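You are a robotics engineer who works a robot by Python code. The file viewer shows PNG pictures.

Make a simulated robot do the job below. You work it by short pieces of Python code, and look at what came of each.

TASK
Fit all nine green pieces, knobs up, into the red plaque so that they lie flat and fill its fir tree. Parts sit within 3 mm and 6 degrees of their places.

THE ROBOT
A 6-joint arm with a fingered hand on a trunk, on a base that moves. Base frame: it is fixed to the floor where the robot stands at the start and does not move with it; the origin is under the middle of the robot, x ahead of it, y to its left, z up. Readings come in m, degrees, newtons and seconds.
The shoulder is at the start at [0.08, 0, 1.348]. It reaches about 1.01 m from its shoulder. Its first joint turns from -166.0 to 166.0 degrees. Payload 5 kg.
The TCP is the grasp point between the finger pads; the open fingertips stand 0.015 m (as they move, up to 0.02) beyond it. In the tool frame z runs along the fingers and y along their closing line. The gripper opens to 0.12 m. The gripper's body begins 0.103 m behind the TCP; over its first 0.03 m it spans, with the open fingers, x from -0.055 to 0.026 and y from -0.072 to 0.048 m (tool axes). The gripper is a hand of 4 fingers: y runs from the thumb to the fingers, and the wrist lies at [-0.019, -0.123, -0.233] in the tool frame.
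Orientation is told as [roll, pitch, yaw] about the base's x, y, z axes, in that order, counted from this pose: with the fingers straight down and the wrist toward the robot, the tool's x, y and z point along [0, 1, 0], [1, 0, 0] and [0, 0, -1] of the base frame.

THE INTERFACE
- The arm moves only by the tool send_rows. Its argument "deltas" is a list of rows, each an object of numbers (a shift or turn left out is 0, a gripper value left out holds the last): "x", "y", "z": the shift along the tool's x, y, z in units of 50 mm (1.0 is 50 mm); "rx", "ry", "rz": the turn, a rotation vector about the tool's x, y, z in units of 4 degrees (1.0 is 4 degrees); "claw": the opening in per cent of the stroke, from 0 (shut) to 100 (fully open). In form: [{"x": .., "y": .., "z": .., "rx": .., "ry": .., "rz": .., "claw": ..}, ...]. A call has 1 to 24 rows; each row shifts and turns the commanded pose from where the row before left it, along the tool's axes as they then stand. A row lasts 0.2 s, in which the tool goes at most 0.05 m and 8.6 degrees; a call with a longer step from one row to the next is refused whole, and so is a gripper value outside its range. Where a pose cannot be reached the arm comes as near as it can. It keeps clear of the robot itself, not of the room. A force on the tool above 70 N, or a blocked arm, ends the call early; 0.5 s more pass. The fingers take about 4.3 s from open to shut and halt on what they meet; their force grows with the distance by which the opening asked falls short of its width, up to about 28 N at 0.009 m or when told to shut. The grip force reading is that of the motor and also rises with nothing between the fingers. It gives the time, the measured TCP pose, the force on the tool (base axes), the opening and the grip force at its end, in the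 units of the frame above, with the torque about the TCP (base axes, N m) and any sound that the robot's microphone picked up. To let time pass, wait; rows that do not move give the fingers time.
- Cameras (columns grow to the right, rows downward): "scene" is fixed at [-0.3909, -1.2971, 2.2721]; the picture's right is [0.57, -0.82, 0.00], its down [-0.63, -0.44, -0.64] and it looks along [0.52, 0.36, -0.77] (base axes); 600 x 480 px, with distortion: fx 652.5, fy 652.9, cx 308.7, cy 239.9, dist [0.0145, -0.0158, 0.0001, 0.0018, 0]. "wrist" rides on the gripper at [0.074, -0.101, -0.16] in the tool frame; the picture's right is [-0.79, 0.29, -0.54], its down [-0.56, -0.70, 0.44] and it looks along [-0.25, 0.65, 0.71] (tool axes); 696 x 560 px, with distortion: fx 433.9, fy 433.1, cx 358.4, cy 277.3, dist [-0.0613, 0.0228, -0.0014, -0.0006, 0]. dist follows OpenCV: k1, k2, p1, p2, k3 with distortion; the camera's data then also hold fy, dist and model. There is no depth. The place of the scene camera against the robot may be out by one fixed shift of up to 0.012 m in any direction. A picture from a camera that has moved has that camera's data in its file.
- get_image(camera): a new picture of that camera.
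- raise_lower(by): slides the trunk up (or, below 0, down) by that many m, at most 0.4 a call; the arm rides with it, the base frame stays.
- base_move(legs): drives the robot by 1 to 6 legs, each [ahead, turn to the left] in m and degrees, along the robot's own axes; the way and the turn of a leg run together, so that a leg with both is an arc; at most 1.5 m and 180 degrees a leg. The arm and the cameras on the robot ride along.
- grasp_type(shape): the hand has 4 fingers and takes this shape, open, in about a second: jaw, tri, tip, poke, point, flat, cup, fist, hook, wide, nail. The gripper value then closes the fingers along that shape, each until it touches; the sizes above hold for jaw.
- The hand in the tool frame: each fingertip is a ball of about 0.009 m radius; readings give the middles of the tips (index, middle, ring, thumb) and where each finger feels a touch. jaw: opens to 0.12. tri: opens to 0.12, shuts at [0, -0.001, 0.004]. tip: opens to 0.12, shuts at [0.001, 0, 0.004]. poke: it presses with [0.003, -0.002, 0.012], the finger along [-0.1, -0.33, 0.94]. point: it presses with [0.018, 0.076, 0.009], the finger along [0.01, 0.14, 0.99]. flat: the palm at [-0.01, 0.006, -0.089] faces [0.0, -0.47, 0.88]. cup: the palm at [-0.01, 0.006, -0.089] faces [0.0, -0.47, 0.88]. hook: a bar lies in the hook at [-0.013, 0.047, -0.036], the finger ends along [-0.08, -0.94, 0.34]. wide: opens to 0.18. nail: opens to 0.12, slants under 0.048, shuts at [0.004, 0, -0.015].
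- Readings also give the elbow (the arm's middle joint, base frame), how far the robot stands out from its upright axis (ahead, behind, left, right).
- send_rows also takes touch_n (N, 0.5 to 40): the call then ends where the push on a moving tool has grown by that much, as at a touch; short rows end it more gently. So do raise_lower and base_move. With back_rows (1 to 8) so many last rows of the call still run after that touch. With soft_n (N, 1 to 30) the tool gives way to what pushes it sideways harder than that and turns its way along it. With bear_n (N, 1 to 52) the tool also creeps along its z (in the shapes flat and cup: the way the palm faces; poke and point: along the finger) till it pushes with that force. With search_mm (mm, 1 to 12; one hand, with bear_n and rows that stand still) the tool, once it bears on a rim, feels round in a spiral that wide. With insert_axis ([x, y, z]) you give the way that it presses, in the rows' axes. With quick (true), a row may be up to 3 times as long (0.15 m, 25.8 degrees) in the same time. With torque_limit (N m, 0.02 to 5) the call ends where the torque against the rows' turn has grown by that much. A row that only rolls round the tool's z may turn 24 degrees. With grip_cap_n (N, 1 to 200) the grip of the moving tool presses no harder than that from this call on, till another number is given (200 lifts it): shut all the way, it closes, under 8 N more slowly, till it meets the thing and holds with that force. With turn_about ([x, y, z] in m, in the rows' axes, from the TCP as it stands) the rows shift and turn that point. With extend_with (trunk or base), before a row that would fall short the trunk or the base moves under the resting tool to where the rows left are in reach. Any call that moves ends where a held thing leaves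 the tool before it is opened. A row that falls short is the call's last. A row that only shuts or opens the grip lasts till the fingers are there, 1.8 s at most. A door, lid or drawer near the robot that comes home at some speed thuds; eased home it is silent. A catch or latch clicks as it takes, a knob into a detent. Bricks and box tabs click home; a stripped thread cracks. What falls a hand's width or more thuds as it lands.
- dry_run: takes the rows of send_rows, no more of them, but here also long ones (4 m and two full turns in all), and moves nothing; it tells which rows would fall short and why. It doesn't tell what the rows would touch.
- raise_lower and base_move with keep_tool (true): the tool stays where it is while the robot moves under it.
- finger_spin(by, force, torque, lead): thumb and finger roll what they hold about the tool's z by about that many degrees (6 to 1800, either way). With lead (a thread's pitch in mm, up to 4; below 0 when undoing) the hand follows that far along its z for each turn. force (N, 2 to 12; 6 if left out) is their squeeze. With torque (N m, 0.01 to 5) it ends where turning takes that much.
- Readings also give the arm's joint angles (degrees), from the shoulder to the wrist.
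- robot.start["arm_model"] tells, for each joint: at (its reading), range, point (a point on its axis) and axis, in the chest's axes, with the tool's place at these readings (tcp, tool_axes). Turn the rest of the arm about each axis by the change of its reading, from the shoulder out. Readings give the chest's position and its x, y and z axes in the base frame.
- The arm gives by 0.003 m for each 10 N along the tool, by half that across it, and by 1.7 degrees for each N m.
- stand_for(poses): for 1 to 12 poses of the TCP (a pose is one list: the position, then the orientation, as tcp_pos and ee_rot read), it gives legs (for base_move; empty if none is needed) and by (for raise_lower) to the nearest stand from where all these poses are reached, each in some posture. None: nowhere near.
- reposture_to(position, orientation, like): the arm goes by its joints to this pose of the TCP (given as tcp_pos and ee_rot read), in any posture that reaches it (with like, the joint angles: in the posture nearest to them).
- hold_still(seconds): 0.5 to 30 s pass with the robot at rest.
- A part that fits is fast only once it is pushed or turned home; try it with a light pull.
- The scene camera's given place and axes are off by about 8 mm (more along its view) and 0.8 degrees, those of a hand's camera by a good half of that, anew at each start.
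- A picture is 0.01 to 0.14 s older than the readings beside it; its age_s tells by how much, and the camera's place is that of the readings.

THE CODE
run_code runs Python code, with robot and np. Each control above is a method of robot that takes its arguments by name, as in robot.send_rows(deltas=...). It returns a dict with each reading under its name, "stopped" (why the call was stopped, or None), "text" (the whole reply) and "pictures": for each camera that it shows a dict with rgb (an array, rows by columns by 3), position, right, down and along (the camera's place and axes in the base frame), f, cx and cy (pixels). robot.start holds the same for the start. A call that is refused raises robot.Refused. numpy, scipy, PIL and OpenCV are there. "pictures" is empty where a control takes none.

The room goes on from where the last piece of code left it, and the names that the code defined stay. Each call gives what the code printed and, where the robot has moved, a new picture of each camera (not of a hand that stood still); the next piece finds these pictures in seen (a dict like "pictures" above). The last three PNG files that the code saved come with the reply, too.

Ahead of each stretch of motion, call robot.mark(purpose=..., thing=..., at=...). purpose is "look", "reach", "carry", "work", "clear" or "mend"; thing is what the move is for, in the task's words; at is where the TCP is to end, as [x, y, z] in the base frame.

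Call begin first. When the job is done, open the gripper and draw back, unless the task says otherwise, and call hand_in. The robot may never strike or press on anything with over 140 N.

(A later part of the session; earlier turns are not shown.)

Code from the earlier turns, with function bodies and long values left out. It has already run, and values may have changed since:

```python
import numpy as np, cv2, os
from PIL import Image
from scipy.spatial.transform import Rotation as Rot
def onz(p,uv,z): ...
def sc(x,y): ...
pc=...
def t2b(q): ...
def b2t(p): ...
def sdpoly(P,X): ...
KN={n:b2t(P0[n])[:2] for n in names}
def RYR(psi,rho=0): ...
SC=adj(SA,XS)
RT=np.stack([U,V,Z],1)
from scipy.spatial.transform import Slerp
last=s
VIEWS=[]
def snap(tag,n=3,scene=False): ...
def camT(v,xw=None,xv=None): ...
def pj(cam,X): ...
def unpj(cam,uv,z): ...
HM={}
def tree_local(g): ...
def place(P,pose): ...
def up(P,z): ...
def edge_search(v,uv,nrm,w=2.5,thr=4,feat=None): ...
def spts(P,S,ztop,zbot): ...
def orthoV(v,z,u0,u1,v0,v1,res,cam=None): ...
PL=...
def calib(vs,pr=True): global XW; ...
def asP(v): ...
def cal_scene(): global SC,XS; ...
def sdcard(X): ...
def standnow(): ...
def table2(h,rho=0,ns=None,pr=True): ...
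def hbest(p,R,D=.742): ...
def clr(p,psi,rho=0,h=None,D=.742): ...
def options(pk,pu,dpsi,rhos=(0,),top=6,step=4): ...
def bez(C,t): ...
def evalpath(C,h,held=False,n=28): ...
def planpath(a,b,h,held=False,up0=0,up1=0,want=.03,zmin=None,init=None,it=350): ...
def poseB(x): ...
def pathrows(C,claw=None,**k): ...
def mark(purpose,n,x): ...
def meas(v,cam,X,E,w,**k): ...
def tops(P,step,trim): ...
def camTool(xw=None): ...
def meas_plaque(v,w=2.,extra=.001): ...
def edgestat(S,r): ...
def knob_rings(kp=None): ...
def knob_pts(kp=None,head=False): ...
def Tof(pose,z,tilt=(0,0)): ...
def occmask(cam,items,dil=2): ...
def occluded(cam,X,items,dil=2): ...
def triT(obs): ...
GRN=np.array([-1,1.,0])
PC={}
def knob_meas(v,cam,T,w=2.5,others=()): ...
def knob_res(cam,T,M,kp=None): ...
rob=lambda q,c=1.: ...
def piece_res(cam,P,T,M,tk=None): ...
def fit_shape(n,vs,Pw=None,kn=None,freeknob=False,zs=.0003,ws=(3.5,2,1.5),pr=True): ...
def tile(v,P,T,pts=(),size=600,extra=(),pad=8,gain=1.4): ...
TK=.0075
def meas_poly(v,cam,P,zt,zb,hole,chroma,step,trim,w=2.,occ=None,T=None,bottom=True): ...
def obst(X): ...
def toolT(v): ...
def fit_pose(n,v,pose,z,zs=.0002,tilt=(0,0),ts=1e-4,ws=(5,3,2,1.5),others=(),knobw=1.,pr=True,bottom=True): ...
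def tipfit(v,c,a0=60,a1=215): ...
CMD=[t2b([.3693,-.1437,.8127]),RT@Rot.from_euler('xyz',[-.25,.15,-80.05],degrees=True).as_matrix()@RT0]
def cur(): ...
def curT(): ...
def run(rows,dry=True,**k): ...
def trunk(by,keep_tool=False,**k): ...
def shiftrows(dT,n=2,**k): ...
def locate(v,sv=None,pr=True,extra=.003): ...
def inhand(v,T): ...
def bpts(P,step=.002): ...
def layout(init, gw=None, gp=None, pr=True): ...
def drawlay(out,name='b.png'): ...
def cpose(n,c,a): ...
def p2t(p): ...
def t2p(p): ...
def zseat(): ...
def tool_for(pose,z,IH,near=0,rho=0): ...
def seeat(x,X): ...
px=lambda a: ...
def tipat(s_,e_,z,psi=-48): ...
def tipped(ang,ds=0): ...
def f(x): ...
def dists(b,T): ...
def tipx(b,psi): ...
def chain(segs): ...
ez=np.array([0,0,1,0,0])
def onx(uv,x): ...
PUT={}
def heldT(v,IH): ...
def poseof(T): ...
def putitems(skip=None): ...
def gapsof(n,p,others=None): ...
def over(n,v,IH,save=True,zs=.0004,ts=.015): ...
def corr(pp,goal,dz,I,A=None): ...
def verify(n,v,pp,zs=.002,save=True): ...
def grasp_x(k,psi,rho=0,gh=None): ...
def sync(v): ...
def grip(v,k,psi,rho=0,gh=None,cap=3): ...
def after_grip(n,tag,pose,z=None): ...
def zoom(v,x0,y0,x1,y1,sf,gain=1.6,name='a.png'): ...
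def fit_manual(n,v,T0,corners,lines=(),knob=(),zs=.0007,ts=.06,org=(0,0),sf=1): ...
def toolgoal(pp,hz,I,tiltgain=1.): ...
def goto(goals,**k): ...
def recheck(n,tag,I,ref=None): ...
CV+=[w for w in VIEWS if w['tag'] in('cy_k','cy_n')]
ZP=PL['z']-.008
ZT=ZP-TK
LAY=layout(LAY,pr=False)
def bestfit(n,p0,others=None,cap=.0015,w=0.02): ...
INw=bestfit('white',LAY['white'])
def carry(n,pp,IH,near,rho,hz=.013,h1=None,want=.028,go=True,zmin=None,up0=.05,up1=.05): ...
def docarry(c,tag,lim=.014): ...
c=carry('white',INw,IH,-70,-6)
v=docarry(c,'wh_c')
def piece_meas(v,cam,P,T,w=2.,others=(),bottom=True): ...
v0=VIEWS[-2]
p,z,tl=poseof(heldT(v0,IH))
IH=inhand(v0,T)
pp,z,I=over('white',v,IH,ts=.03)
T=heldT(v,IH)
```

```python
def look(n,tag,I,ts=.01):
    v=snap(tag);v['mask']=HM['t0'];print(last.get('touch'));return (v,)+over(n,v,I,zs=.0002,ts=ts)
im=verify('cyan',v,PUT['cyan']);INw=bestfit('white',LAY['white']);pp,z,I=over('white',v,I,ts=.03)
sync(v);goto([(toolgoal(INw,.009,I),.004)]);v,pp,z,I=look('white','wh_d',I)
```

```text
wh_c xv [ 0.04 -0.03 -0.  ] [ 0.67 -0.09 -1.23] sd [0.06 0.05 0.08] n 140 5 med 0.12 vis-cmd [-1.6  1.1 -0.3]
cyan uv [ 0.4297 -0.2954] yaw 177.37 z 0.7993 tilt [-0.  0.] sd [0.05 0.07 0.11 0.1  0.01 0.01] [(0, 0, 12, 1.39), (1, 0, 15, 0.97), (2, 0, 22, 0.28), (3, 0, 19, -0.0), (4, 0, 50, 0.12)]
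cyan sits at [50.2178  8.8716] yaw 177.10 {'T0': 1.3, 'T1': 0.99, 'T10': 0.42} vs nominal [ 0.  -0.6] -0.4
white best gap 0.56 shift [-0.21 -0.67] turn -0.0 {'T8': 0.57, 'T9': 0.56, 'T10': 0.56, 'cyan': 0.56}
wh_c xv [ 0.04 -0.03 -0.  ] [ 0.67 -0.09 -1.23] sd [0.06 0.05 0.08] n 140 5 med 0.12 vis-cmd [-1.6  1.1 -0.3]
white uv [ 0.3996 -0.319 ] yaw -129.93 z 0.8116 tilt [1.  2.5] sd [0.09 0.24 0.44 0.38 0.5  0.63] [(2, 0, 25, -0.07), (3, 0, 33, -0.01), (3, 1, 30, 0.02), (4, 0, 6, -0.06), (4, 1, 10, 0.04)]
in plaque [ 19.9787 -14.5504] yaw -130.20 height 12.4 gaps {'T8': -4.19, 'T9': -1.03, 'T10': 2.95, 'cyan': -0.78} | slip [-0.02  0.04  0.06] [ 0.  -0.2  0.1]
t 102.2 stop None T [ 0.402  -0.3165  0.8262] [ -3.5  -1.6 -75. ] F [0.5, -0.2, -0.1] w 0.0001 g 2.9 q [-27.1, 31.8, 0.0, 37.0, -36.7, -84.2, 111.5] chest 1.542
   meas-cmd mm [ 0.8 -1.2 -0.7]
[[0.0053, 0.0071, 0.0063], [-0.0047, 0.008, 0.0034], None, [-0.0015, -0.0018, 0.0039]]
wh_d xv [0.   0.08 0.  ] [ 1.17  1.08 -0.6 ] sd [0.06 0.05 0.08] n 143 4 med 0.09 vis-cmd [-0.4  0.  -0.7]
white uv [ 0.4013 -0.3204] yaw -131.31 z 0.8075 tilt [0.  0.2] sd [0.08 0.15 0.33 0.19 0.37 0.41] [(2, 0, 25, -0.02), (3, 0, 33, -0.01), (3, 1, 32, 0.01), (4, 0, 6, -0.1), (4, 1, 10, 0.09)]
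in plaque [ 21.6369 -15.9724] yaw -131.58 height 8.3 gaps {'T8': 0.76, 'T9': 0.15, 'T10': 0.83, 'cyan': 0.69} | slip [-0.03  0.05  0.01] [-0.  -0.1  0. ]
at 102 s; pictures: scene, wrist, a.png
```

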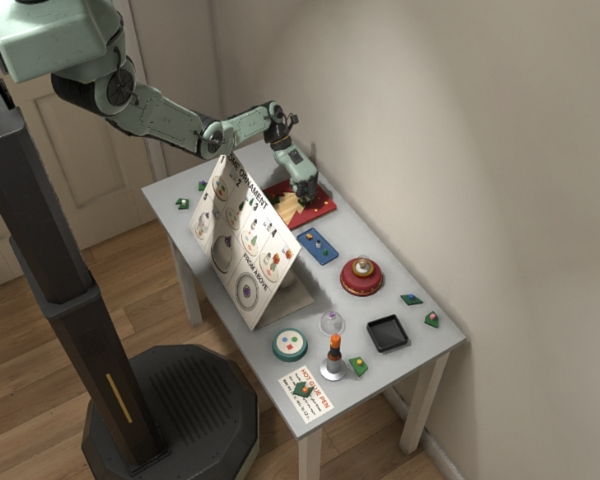

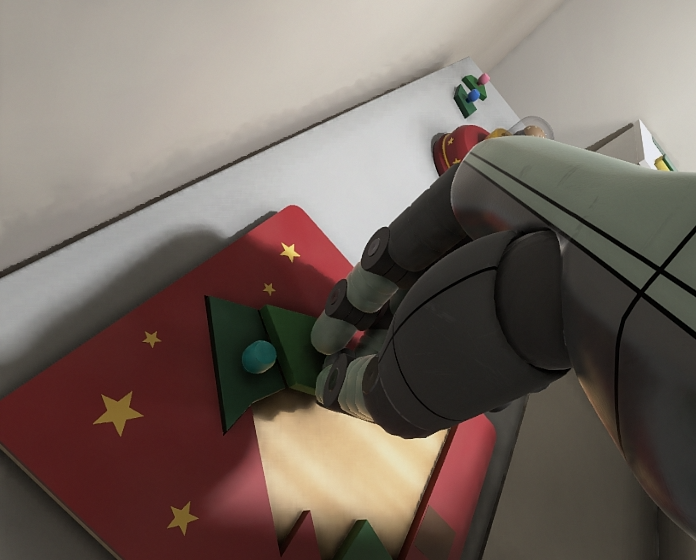

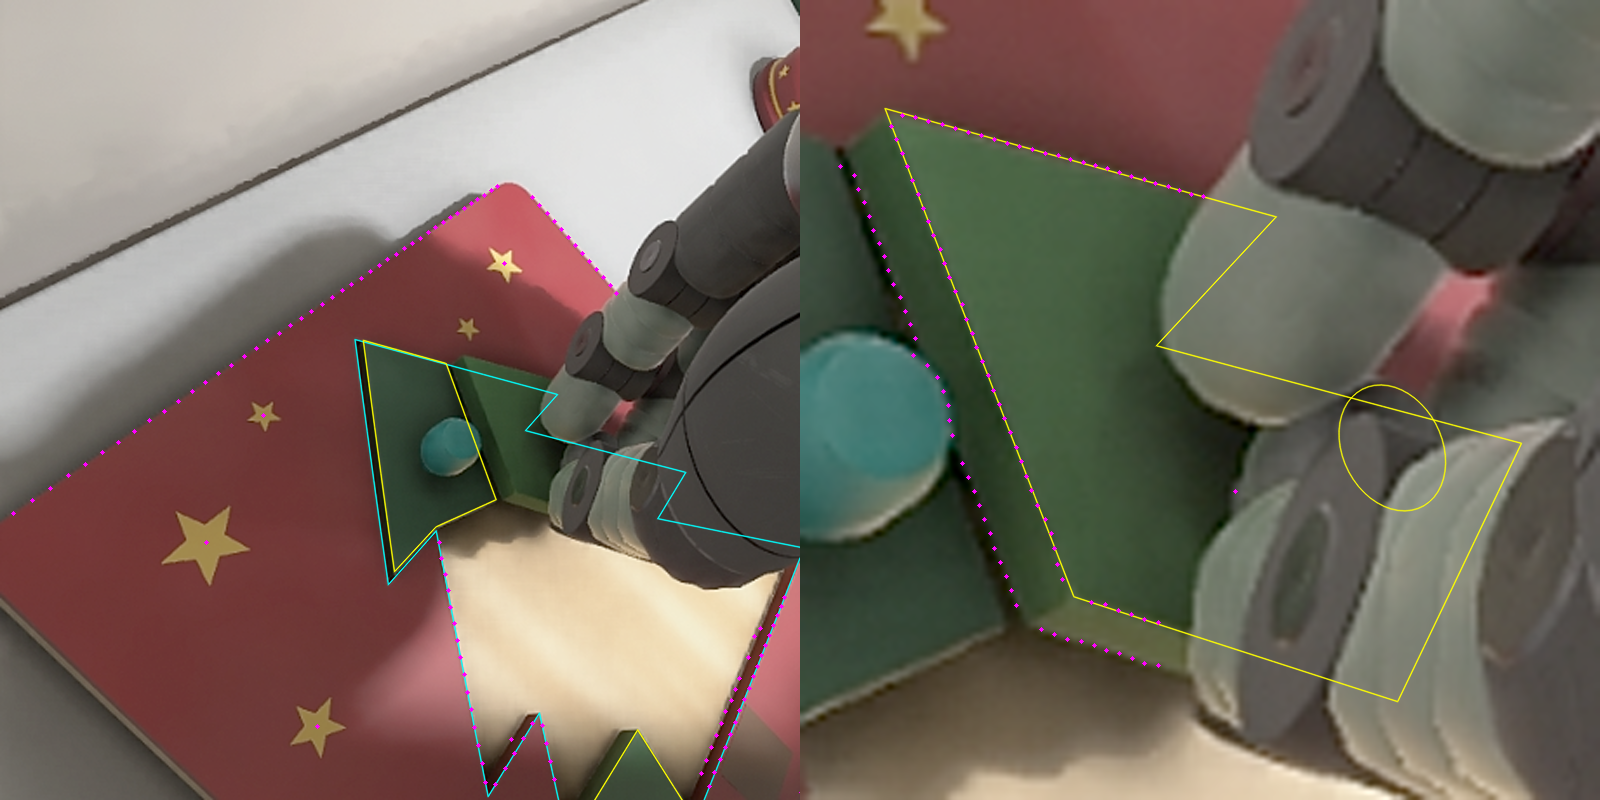

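```python
sync(v);goto([(toolgoal(INw,.0048,I),.002)],touch_n=3);v,pp,z,I=look('white','wh_e',I,.03)
```

```text
t 103.3 stop None T [ 0.4027 -0.3165  0.8245] [ -3.5  -1.7 -75.6] F [0.7, 0.3, -0.5] w 0.0001 g 3.3 q [-27.0, 32.7, 0.0, 34.8, -36.7, -83.5, 112.5] chest 1.542
   meas-cmd mm [ 1.5 -1.2  1.8]
[[0.0057, 0.0078, 0.0062], [-0.0049, 0.0077, 0.0032], None, [-0.0011, -0.0018, 0.004]]
wh_e xv [ 0.02 -0.02  0.01] [0.03 0.09 0.73] sd [0.05 0.05 0.08] n 144 4 med 0.12 vis-cmd [ 0.5 -0.6  1.1]
white uv [ 0.4021 -0.321 ] yaw -131.85 z 0.8051 tilt [0.1 0.2] sd [0.09 0.16 0.4  0.2  0.49 0.59] [(2, 0, 25, 0.0), (3, 0, 33, 0.03), (3, 1, 25, 0.05), (4, 0, 6, -0.15), (4, 1, 10, 0.07)]
in plaque [ 22.4812 -16.523 ] yaw -132.12 height 5.9 gaps {'T8': -0.17, 'T9': -4.45, 'T10': -0.36, 'cyan': 1.17} | slip [-0.02  0.    0.  ] [-0.  -0.1  0. ]
at 103 s; pictures: scene, wrist, a.png
```

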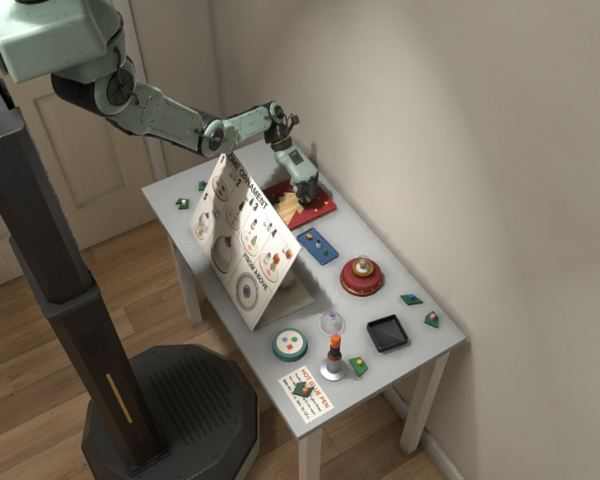

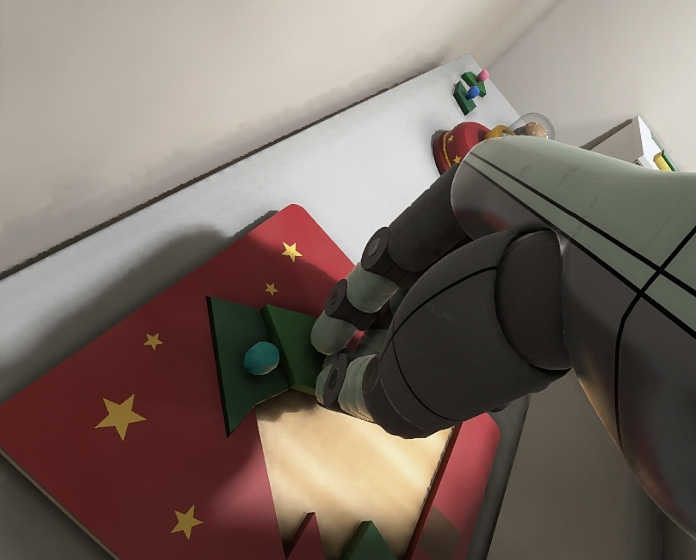

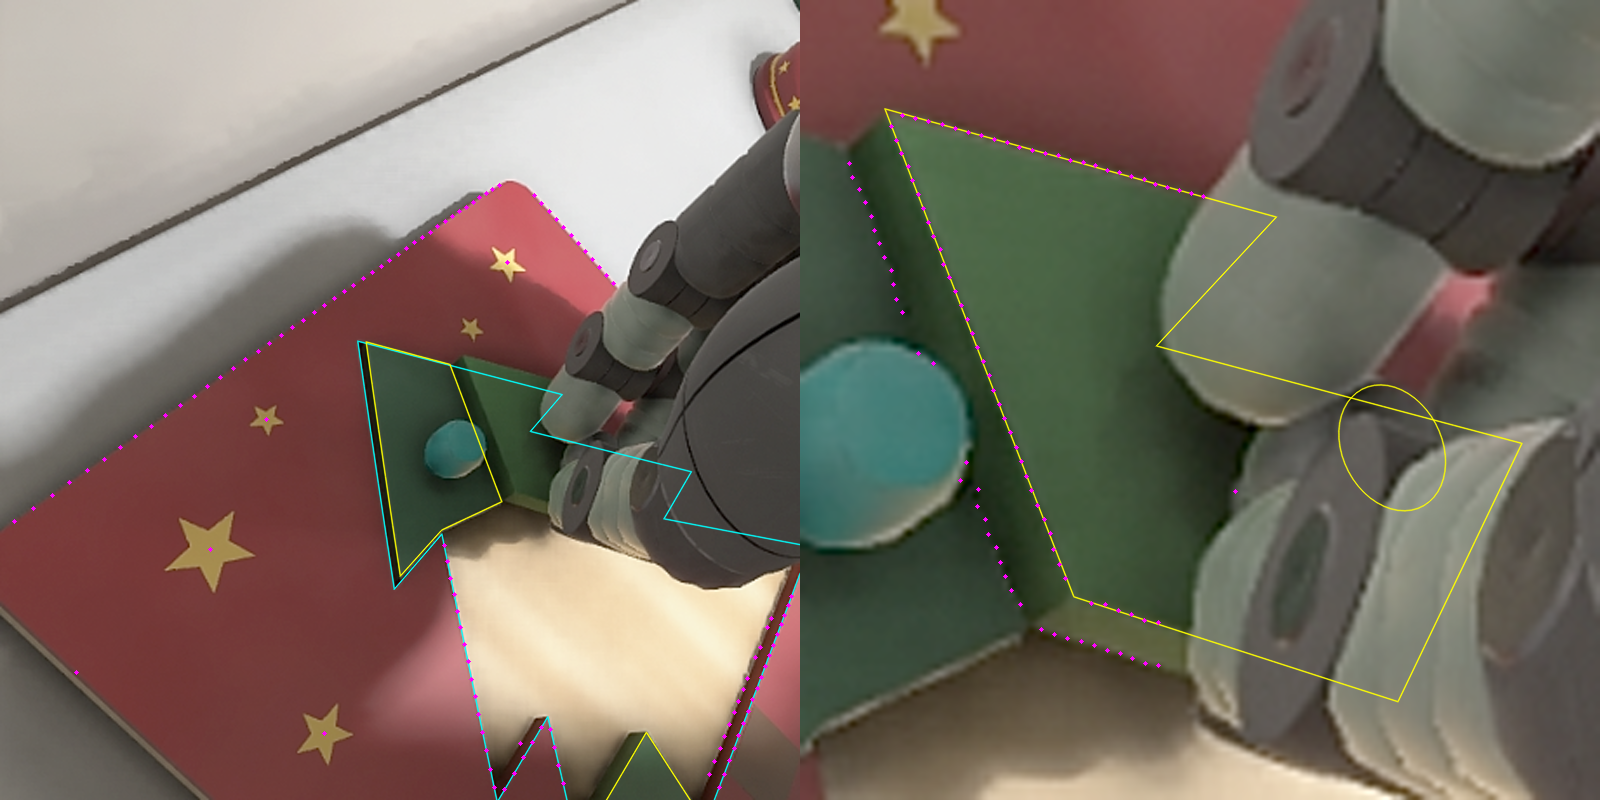

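```python
def sync(v,g=1.):
    R,t=toolT(v);CMD[0]=CMD[0]+g*(t2b(t)-CMD[0]);CMD[1]=Slerp([0,1],Rot.from_matrix([CMD[1],RT@R]))(g).as_matrix()
def gapsof(n,p,others=None):
    Q=place(PC[n]['P'],p);out={};Tr=tree_local(PL['g']);B=bpts(Q,.001);d=-sdpoly(Tr,B);E=np.roll(Tr,-1,0)-Tr;W=B[:,None]-Tr[None];t=np.clip((W*E).sum(-1)/(E*E).sum(-1),0,1);j=np.linalg.norm(W-t[...,None]*E,axis=-1).argmin(1)
    for i in range(len(Tr)):
        if (j==i).sum()>4 and d[j==i].min()<.004: out['T%d'%i]=round(float(d[j==i].min()*1000),2)
    for m,pm in (PUT if others is None else others).items():
        if m==n: continue
        Qm=place(PC[m]['P'],pm);d=min(sdpoly(Qm,B).min(),sdpoly(Q,Qm).min())
        if d<.005: out[m]=round(float(d*1000),2)
    return out
sync(v,.6);g=LAY['white']+[-.0002,0,0];print(gapsof('white',g))
goto([(toolgoal(g,.0062,I),.002),(toolgoal(g,.003,I),.0015)],touch_n=3);v,pp,z,I=look('white','wh_f',I,.03)
```

```text
{'T8': 0.98, 'T9': 0.59, 'T10': 1.09, 'cyan': -0.08}
t 104.8 stop None T [ 0.4017 -0.3154  0.8215] [ -3.3  -2.  -74.9] F [1.0, -0.8, -0.4] w 0.0003 g 2.5 q [-27.3, 32.6, 0.0, 34.3, -37.2, -82.8, 113.0] chest 1.542
   meas-cmd mm [ 0.5 -0.8  0.6]
[[0.0047, 0.0076, 0.0059], [-0.0043, 0.0074, 0.0043], None, [-0.0014, -0.0017, 0.0046]]
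wh_f xv [0.03 0.01 0.08] [-0.31  0.42 -0.94] sd [0.05 0.05 0.07] n 143 5 med 0.12 vis-cmd [-0.5 -0.6  0.2]
white uv [ 0.4012 -0.3207] yaw -131.42 z 0.8024 tilt [-1.2 -0.6] sd [0.13 0.18 0.5  0.2  0.72 0.78] [(2, 0, 25, 0.01), (3, 0, 30, 0.01), (3, 1, 2, 0.29), (4, 0, 6, -0.05), (4, 1, 10, 0.05)]
in plaque [ 21.6085 -16.231 ] yaw -131.69 height 3.3 gaps {'T8': 0.52, 'T9': 0.08, 'T10': 0.64, 'cyan': 1.01} | slip [-0.19  0.25 -0.  ] [-1.1  0.1  0.1]
at 105 s; pictures: scene, wrist, a.png
```

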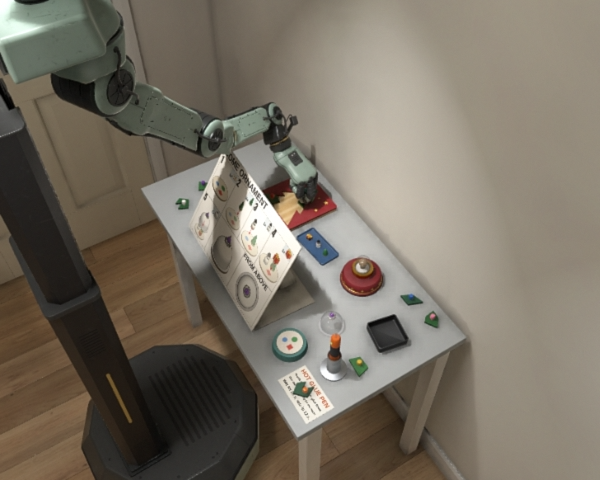

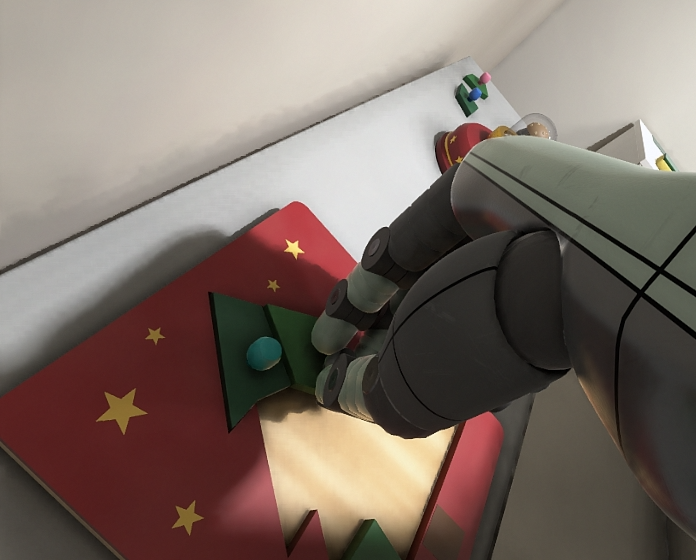

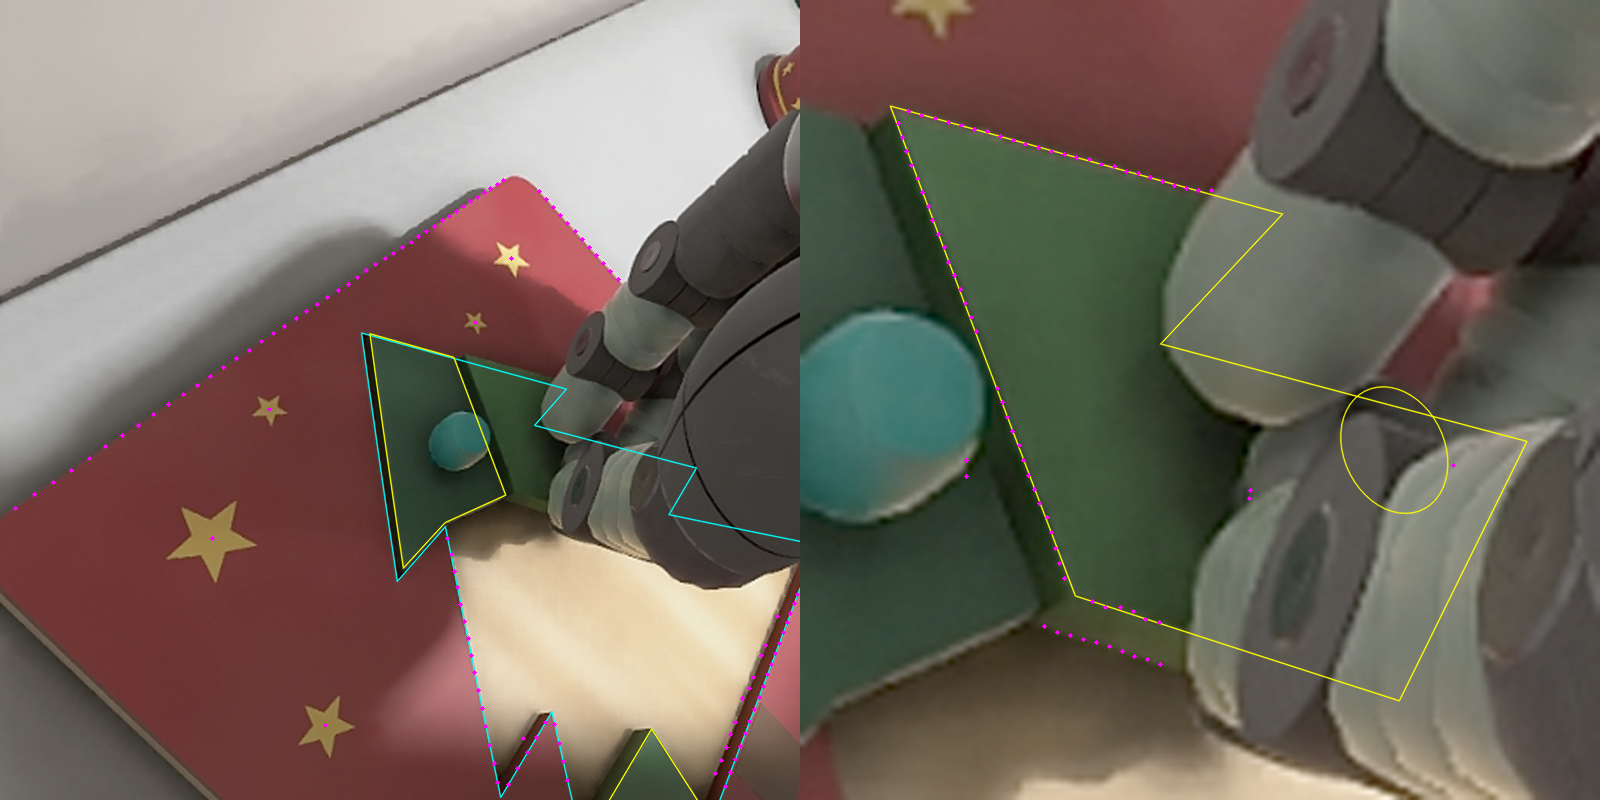

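```python
sync(v,.5);goto([(toolgoal(LAY['white']+[.0012,0,0],.0003,I),.002)],touch_n=4);v,pp,z,I=look('white','wh_g',I,.03)
assert z-zseat()<.0015
mark('clear','white',curT()+ez*.03);run([dict(claw=13)],dry=False)
for n,uv in pc.items():
    if n not in PC: KN[n]=b2t(onz(SC,uv,ZP))[0,:2]
for n,a,b in(('pink',(458.3,35),(420.7,79)),('blue',(449.7,48.7),(410.5,95.3))):
    KN[n]=(unpj(camT(CV[2]),a,ZP+.014)[0,:2]+unpj(camT(CV[1]),b,ZP+.014)[0,:2])/2;print(n,KN[n])
for n,uv in dict(pink=sc(1252,826),blue=sc(1164,746),yellow=sc(958,1007),orange=sc(741,1117),cream=sc(254,369),purple=sc(333,291)).items(): KN[n]=b2t(onz(SC,uv,ZP+.012))[0,:2];print(n,KN[n])
for n,pu,dp in(('pink',(.393,-.289),-155),('blue',(.325,-.348),-70)):
    print(n)
    for rho in(0,6,12,-6,-12): options(KN[n],pu,dp,rhos=(rho,),top=2)
```

```text
t 105.9 stop None T [ 0.4029 -0.3146  0.8182] [ -3.5  -0.9 -75. ] F [-0.3, -0.4, 1.0] w 0.0003 g 2.9 q [-26.8, 33.5, 0.0, 32.5, -36.4, -81.5, 112.8] chest 1.5421
   meas-cmd mm [ 0.1  0.1 -0.1]
[[0.0047, 0.0076, 0.0062], [-0.0051, 0.008, 0.0042], None, [-0.0006, -0.0019, 0.0043]]
wh_g xv [ 0.   -0.03 -0.02] [-0.21  0.2   0.05] sd [0.05 0.05 0.07] n 148 5 med 0.12 vis-cmd [-0.6 -0.4 -0.8]
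white uv [ 0.4024 -0.3203] yaw -131.64 z 0.7987 tilt [-0.1 -1. ] sd [0.13 0.19 0.51 0.2  0.72 0.79] [(2, 0, 24, 0.03), (3, 0, 26, 0.03), (3, 1, 4, -0.48), (4, 0, 6, 0.13), (4, 1, 8, -0.01)]
in plaque [ 22.7666 -15.9063] yaw -131.91 height -0.4 gaps {'T8': 0.2, 'T9': 1.21, 'T10': 0.09, 'cyan': 0.35} | slip [-0.21  0.1  -0.01] [-0.1  1.   0.3]
t 107.4 stop None T [ 0.4031 -0.3144  0.818 ] [ -3.5  -0.9 -75. ] F [0.3, 0.0, 0.0] w 0.0177 g 0.1 q [-26.8, 33.5, 0.0, 32.5, -36.4, -81.5, 112.8] chest 1.542
   meas-cmd mm [ 0.3  0.3 -0.3]
pink [ 0.4789 -0.8498]
blue [ 0.4685 -0.7692]
pink [ 0.4753 -0.8572]
blue [ 0.4647 -0.7758]
yellow [ 0.2323 -0.8657]
orange [ 0.0762 -0.8581]
cream [ 0.0856 -0.1382]
purple [ 0.1732 -0.0952]
pink
(1, 0, -72, 133, (1, 'wall', 1.458, 28), (4, 'wall', 1.456, 20))
(0, 0, -68, 137, (10, 'wall', 1.464, 28), (0, 'wall', 1.446, 18))
(-4, 6, -80, 125, (1, 'wall', 1.466, 28), (-4, 'wall', 1.44, 19))
(-5, 6, 16, -139, (-5, 'wall', 1.325, 28), (0, 'wall', 1.413, 4))
(-8, 12, -92, 113, (-4, 'wall', 1.466, 28), (-8, 'wall', 1.43, 20))
(-8, 12, 20, -135, (-8, 'wall', 1.233, 28), (4, 'card', 1.428, 5))
(5, -6, -60, 145, (14, 'wall', 1.458, 28), (5, 'wall', 1.456, 18))
(4, -6, -64, 141, (4, 'wall', 1.45, 28), (10, 'wall', 1.466, 20))
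(7, -12, -56, 149, (7, 'wall', 1.446, 28), (12, 'wall', 1.468, 20))
(7, -12, 72, -83, (7, 'card', 1.148, 13), (25, 'card', 1.475, 19))
blue
(25, 0, -64, -134, (25, 'music', 1.527, 28), (26, 'card', 1.534, 14))
(25, 0, -60, -130, (25, 'music', 1.532, 28), (27, 'card', 1.539, 16))
(23, 6, -56, -126, (25, 'music', 1.546, 28), (23, 'card', 1.555, 14))
(22, 6, -64, -134, (24, 'music', 1.541, 28), (22, 'card', 1.541, 8))
(15, 12, -60, -130, (15, 'card', 1.552, 28), (17, 'card', 1.552, 5))
(11, 12, -56, -126, (15, 'card', 1.552, 28), (11, 'card', 1.555, 9))
(24, -6, -60, -130, (24, 'wall', 1.516, 28), (32, 'card', 1.527, 14))
(24, -6, -56, -126, (24, 'music', 1.522, 28), (33, 'card', 1.532, 15))
(18, -12, -56, -126, (18, 'wall', 1.504, 28), (35, 'wall', 1.514, 12))
(17, -12, -52, -122, (17, 'wall', 1.512, 28), (37, 'wall', 1.518, 13))
at 107 s; pictures: scene, wrist, a.png
```

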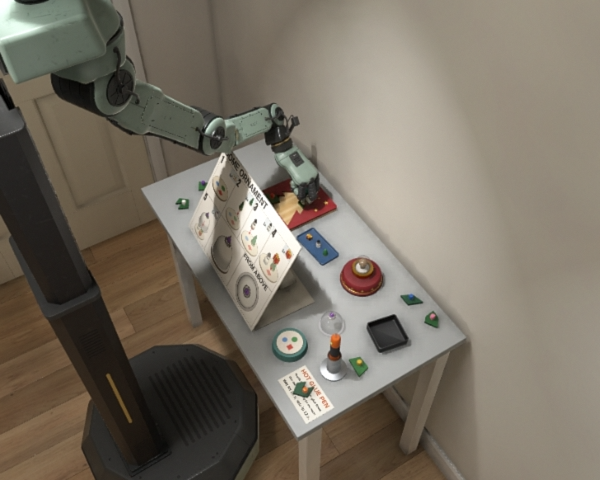

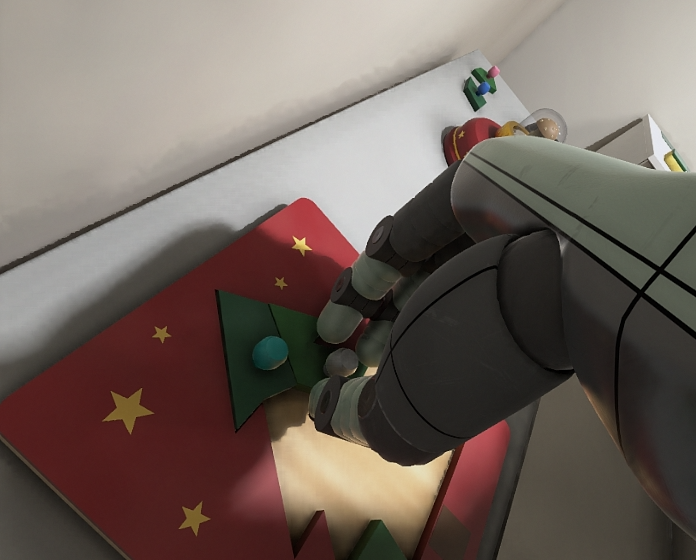

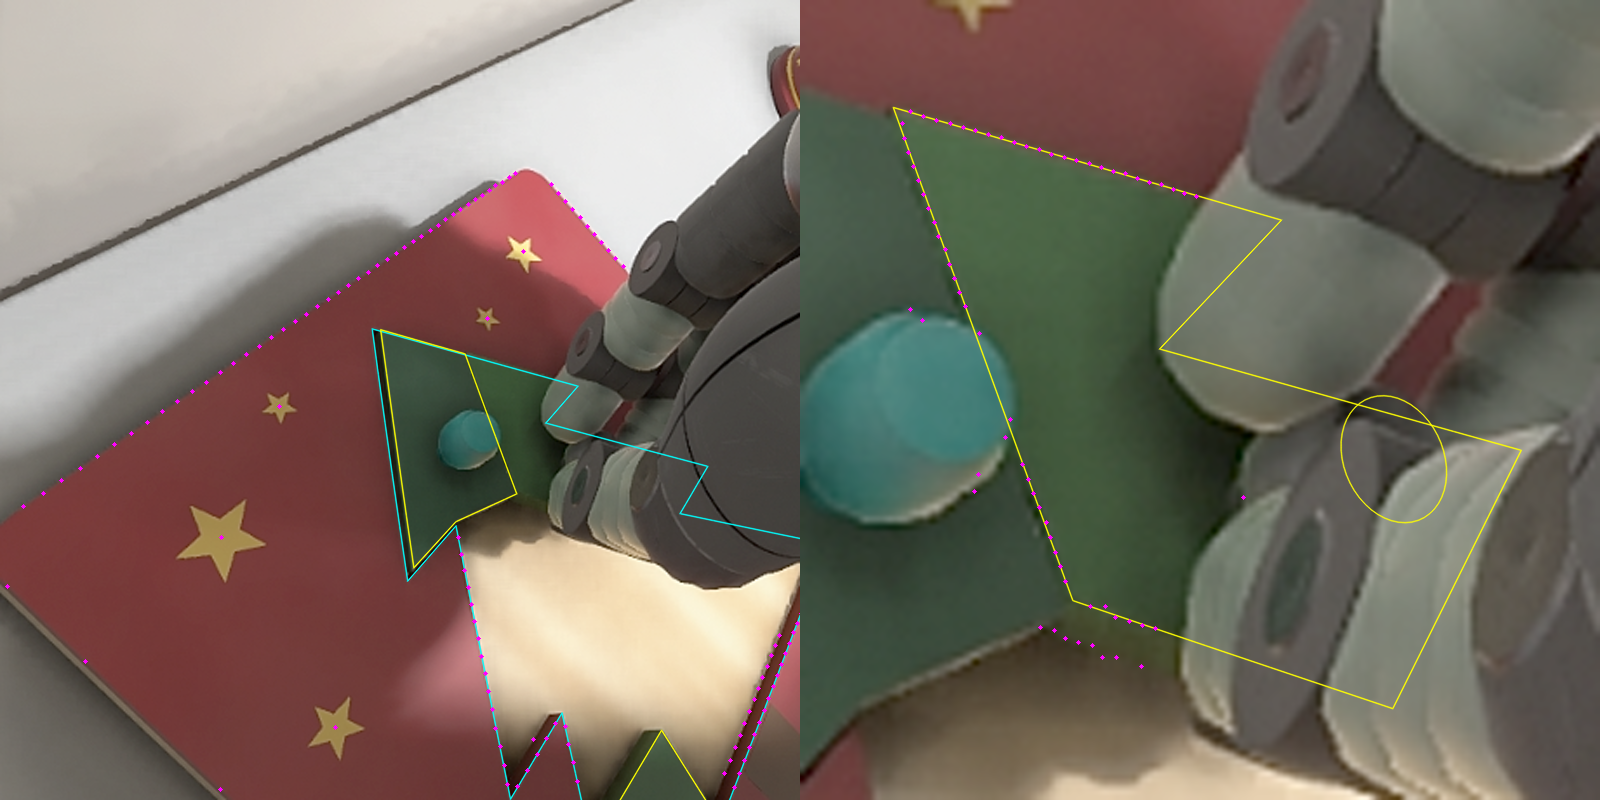

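```python
PUT['white']=pp
pk=[.476,-.855]
for rho in(0,4,8):
    options(pk,(.355,-.302),-155,rhos=(rho,),top=3,step=2)
    print([(psi,round(1000*clr([.355,-.302,zseat()+.017],psi,rho)[0]),clr([.355,-.302,zseat()+.017],psi,rho)[2],round(1000*clr([.393,-.289,zseat()+.017],psi,rho)[0]),clr([.393,-.289,zseat()+.017],psi,rho)[2]) for psi in(100,105,110,115,120)])
```

```text
(21, 0, -62, 143, (21, 'wall', 1.473, 28), (31, 'wall', 1.491, 19))
(20, 0, -60, 145, (20, 'wall', 1.475, 28), (29, 'wall', 1.488, 18))
(19, 0, -64, 141, (19, 'wall', 1.471, 28), (33, 'wall', 1.495, 20))
[(100, 24, 1.555, 55, 1.541), (105, 35, 1.555, 48, 1.529), (110, 46, 1.555, 39, 1.517), (115, 54, 1.551, 30, 1.505), (120, 54, 1.541, 22, 1.492)]
(23, 4, -66, 139, (23, 'card', 1.479, 28), (25, 'wall', 1.48, 18))
(23, 4, -64, 141, (24, 'card', 1.481, 28), (23, 'wall', 1.476, 17))
(21, 4, -68, 137, (21, 'wall', 1.477, 28), (27, 'wall', 1.483, 19))
[(100, 41, 1.555, 42, 1.52), (105, 52, 1.553, 33, 1.508), (110, 53, 1.542, 25, 1.495), (115, 52, 1.532, 17, 1.482), (120, 46, 1.521, 9, 1.47)]
(19, 8, -74, 131, (19, 'wall', 1.481, 28), (21, 'wall', 1.473, 18))
(19, 8, -72, 133, (23, 'card', 1.483, 28), (19, 'wall', 1.469, 17))
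(17, 8, -70, 135, (24, 'card', 1.485, 28), (17, 'wall', 1.466, 16))
[(100, 50, 1.544, 27, 1.497), (105, 50, 1.533, 18, 1.484), (110, 46, 1.522, 10, 1.471), (115, 39, 1.511, 3, 1.457), (120, 33, 1.5, -4, 1.444)]
at 107 s; pictures: none, as the robot has not moved
```

```python
def approach(n,k,psi,rho=0,hover=.035,want=.028,up0=.05):
    G=grasp_x(k,psi,rho,.0122);h=standnow()[3];h1=min(1.552,hbest(G[:3],RYR(psi,rho),.740))
    if abs(h1-h)<.004 or 0<h1-h<.008: h1=h
    print(G,'h',h,'->',h1,clr(G[:3],psi,rho,h=h1),clr(G[:3]+[0,0,hover],psi,rho,h=h1))
    C,E=planpath(curT()+ez*max(h1-h,0),G+ez*(hover+max(h-h1,0)),max(h,h1),False,up0 if h1-h<.025 else 0,0,want=want,zmin=ZT+.075);return dict(n=n,G=G,h=h,h1=h1,C=C,E=E)
def snapo(tag,**k):
    v=snap(tag,**k);v['mask']=HM['t18'];v['items']=putitems();locate(v);return v
def doapproach(c,tag,lim=.014,claw=16):
    assert c['E'][:,0].min()>lim and c['E'][:,1].min()>2
    mark('reach',c['n'],c['G']);vs=[]
    if c['h1']>c['h']: trunk(c['h1']-c['h']);snapo(tag+'_0')
    run(pathrows(c['C'],claw=claw));assert not last['stopped'];vs.append(snapo(tag+'_1',scene=True))
    if c['h1']<c['h']: trunk(c['h1']-c['h']);vs.append(snapo(tag+'_2',scene=True))
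    return vs
v=snapo('wh_h');verify('white',v,PUT['white']);verify('cyan',v,PUT['cyan']);sync(v,.6)
c=approach('pink',[.473,-.855],-62);print(np.array([bez(c['C'],t) for t in np.linspace(0,1,11)]))
```

```text
wh_h xv [-0.01 -0.04 -0.02] [-0.1   0.26  0.11] sd [0.05 0.05 0.07] n 138 5 med 0.13 vis-cmd [-0.3 -0.2 -0.9]
wh_h xv [-0.01 -0.04 -0.02] [-0.1   0.26  0.11] sd [0.05 0.05 0.07] n 138 5 med 0.13 vis-cmd [-0.3 -0.2 -0.9]
white uv [ 0.4022 -0.3198] yaw -132.60 z 0.7992 tilt [0. 0.] sd [0.06 0.1  0.18 0.1  0.01 0.01] [(0, 0, 11, -0.19), (1, 0, 5, 0.49), (2, 0, 23, -0.01), (3, 0, 21, 0.05), (4, 0, 5, -0.18), (5, 0, 5, 0.16)]
white sits at [ 22.6182 -15.4061] yaw -132.87 {'T8': 0.56, 'T9': 0.64, 'T10': -0.02, 'cyan': 0.19} vs nominal [ 0.3 -0.1] -1.2
wh_h xv [-0.01 -0.04 -0.02] [-0.1   0.26  0.11] sd [0.05 0.05 0.07] n 138 5 med 0.13 vis-cmd [-0.3 -0.2 -0.9]
cyan uv [ 0.43   -0.2948] yaw 177.17 z 0.7993 tilt [-0. -0.] sd [0.05 0.07 0.11 0.1  0.01 0.01] [(0, 0, 12, 1.28), (1, 0, 15, 0.88), (2, 0, 12, 0.18), (3, 0, 19, 0.23), (4, 0, 50, 0.11)]
cyan sits at [50.4996  9.5315] yaw 176.90 {'T0': 0.51, 'T1': 0.94, 'T10': 0.69, 'white': 0.95} vs nominal [0.3 0.1] -0.6
[  0.4724  -0.8533   0.8066 -62.       0.    ] h 1.542 -> 1.4775076392574356 (np.float64(0.021579036511908782), 'card', 1.478, 29) (np.float64(0.016547752800095107), 'card', 1.478, 43)
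path: clear 25 mm, joint margin 22, Dmax 0.7375, zmax 0.924, q7 jump 1
[[  0.4026  -0.3148   0.8178 -74.9845  -3.5377]
 [  0.4047  -0.3221   0.8413 -74.8329  -3.4715]
 [  0.4101  -0.344    0.8677 -74.324   -3.2905]
 [  0.4177  -0.3801   0.8918 -73.4127  -3.0187]
 [  0.4264  -0.4293   0.9102 -72.1018  -2.6773]
 [  0.4356  -0.4898   0.921  -70.4415  -2.2848]
 [  0.4446  -0.5591   0.9238 -68.5298  -1.8566]
 [  0.4529  -0.6342   0.9201 -66.5126  -1.4055]
 [  0.4603  -0.7113   0.9126 -64.5831  -0.9415]
 [  0.4668  -0.7861   0.9059 -62.9826  -0.4716]
 [  0.4724  -0.8533   0.9061 -62.       0.    ]]
at 107 s; pictures: none, as the robot has not moved
```

```python
vs=doapproach(c,'pk_a')
Image.fromarray(vs[0]['rgb']).save('b.png')
def orthoshow(vs,c,half=.045,z=None,name='a.png',gain=1.4):
    t=[]
    for v in vs:
        o=orthoV(v,z or ZP,c[0]-half,c[0]+half,c[1]-half,c[1]+half,.0001)[0];t.append(np.clip(255*(o/255.)**(1/gain),0,255).astype(np.uint8))
    Image.fromarray(np.hstack(t)).save(name)
def from_ortho(c,pts,half=.045): p=np.array(pts,float).reshape(-1,2);return np.c_[c[0]+half-p[:,1]*.0001,c[1]+half-(p[:,0]%900)*.0001]
orthoshow(vs,(.473,-.855));orthoshow(vs,(.465,-.776),name='c.png')
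```

```text
t 111.3 stop None T [ 0.4745 -0.8547  0.9049] [  0.1   0.2 -61.9] F [-0.4, -0.6, 0.4] w 0.0195 g 0.0 q [31.6, 36.3, 0.0, 43.6, -24.2, -50.1, 42.6] chest 1.542
   meas-cmd mm [ 2.1 -1.4 -1.2]
code28:46: RuntimeWarning: invalid value encountered in cast
  q=pj(cam,knob_pts()@T[0].T+T[1]);cv2.fillConvexPoly(m,cv2.convexHull(np.round(q).astype(np.int32)),1)
code28:48: RuntimeWarning: invalid value encountered in cast
  for z in np.linspace(0,-TK,5): cv2.fillPoly(m,[np.round(pj(cam,up(P,z)@T[0].T+T[1])).astype(np.int32)],1)
pk_a_1 xv [0. 0. 0.] [0. 0. 0.] sd [0.6 0.6 0.6] n 0 0 med 0.00 vis-cmd [ 0.8 -1.8 -1.2]
t 112.6 stop None T [ 0.4742 -0.856   0.8402] [  0.1   0.1 -62. ] F [-0.3, 0.0, -0.1] w 0.0195 g 0.1 q [31.6, 36.1, 0.0, 44.1, -24.2, -50.4, 42.5] chest 1.4752
   meas-cmd mm [ 1.8 -2.7 -1.4]
pk_a_2 xv [0. 0. 0.] [0. 0. 0.] sd [0.6 0.6 0.6] n 0 0 med 0.00 vis-cmd [ 0.6 -2.5 -0.7]
at 113 s; pictures: scene, wrist, b.png, a.png, c.png
```

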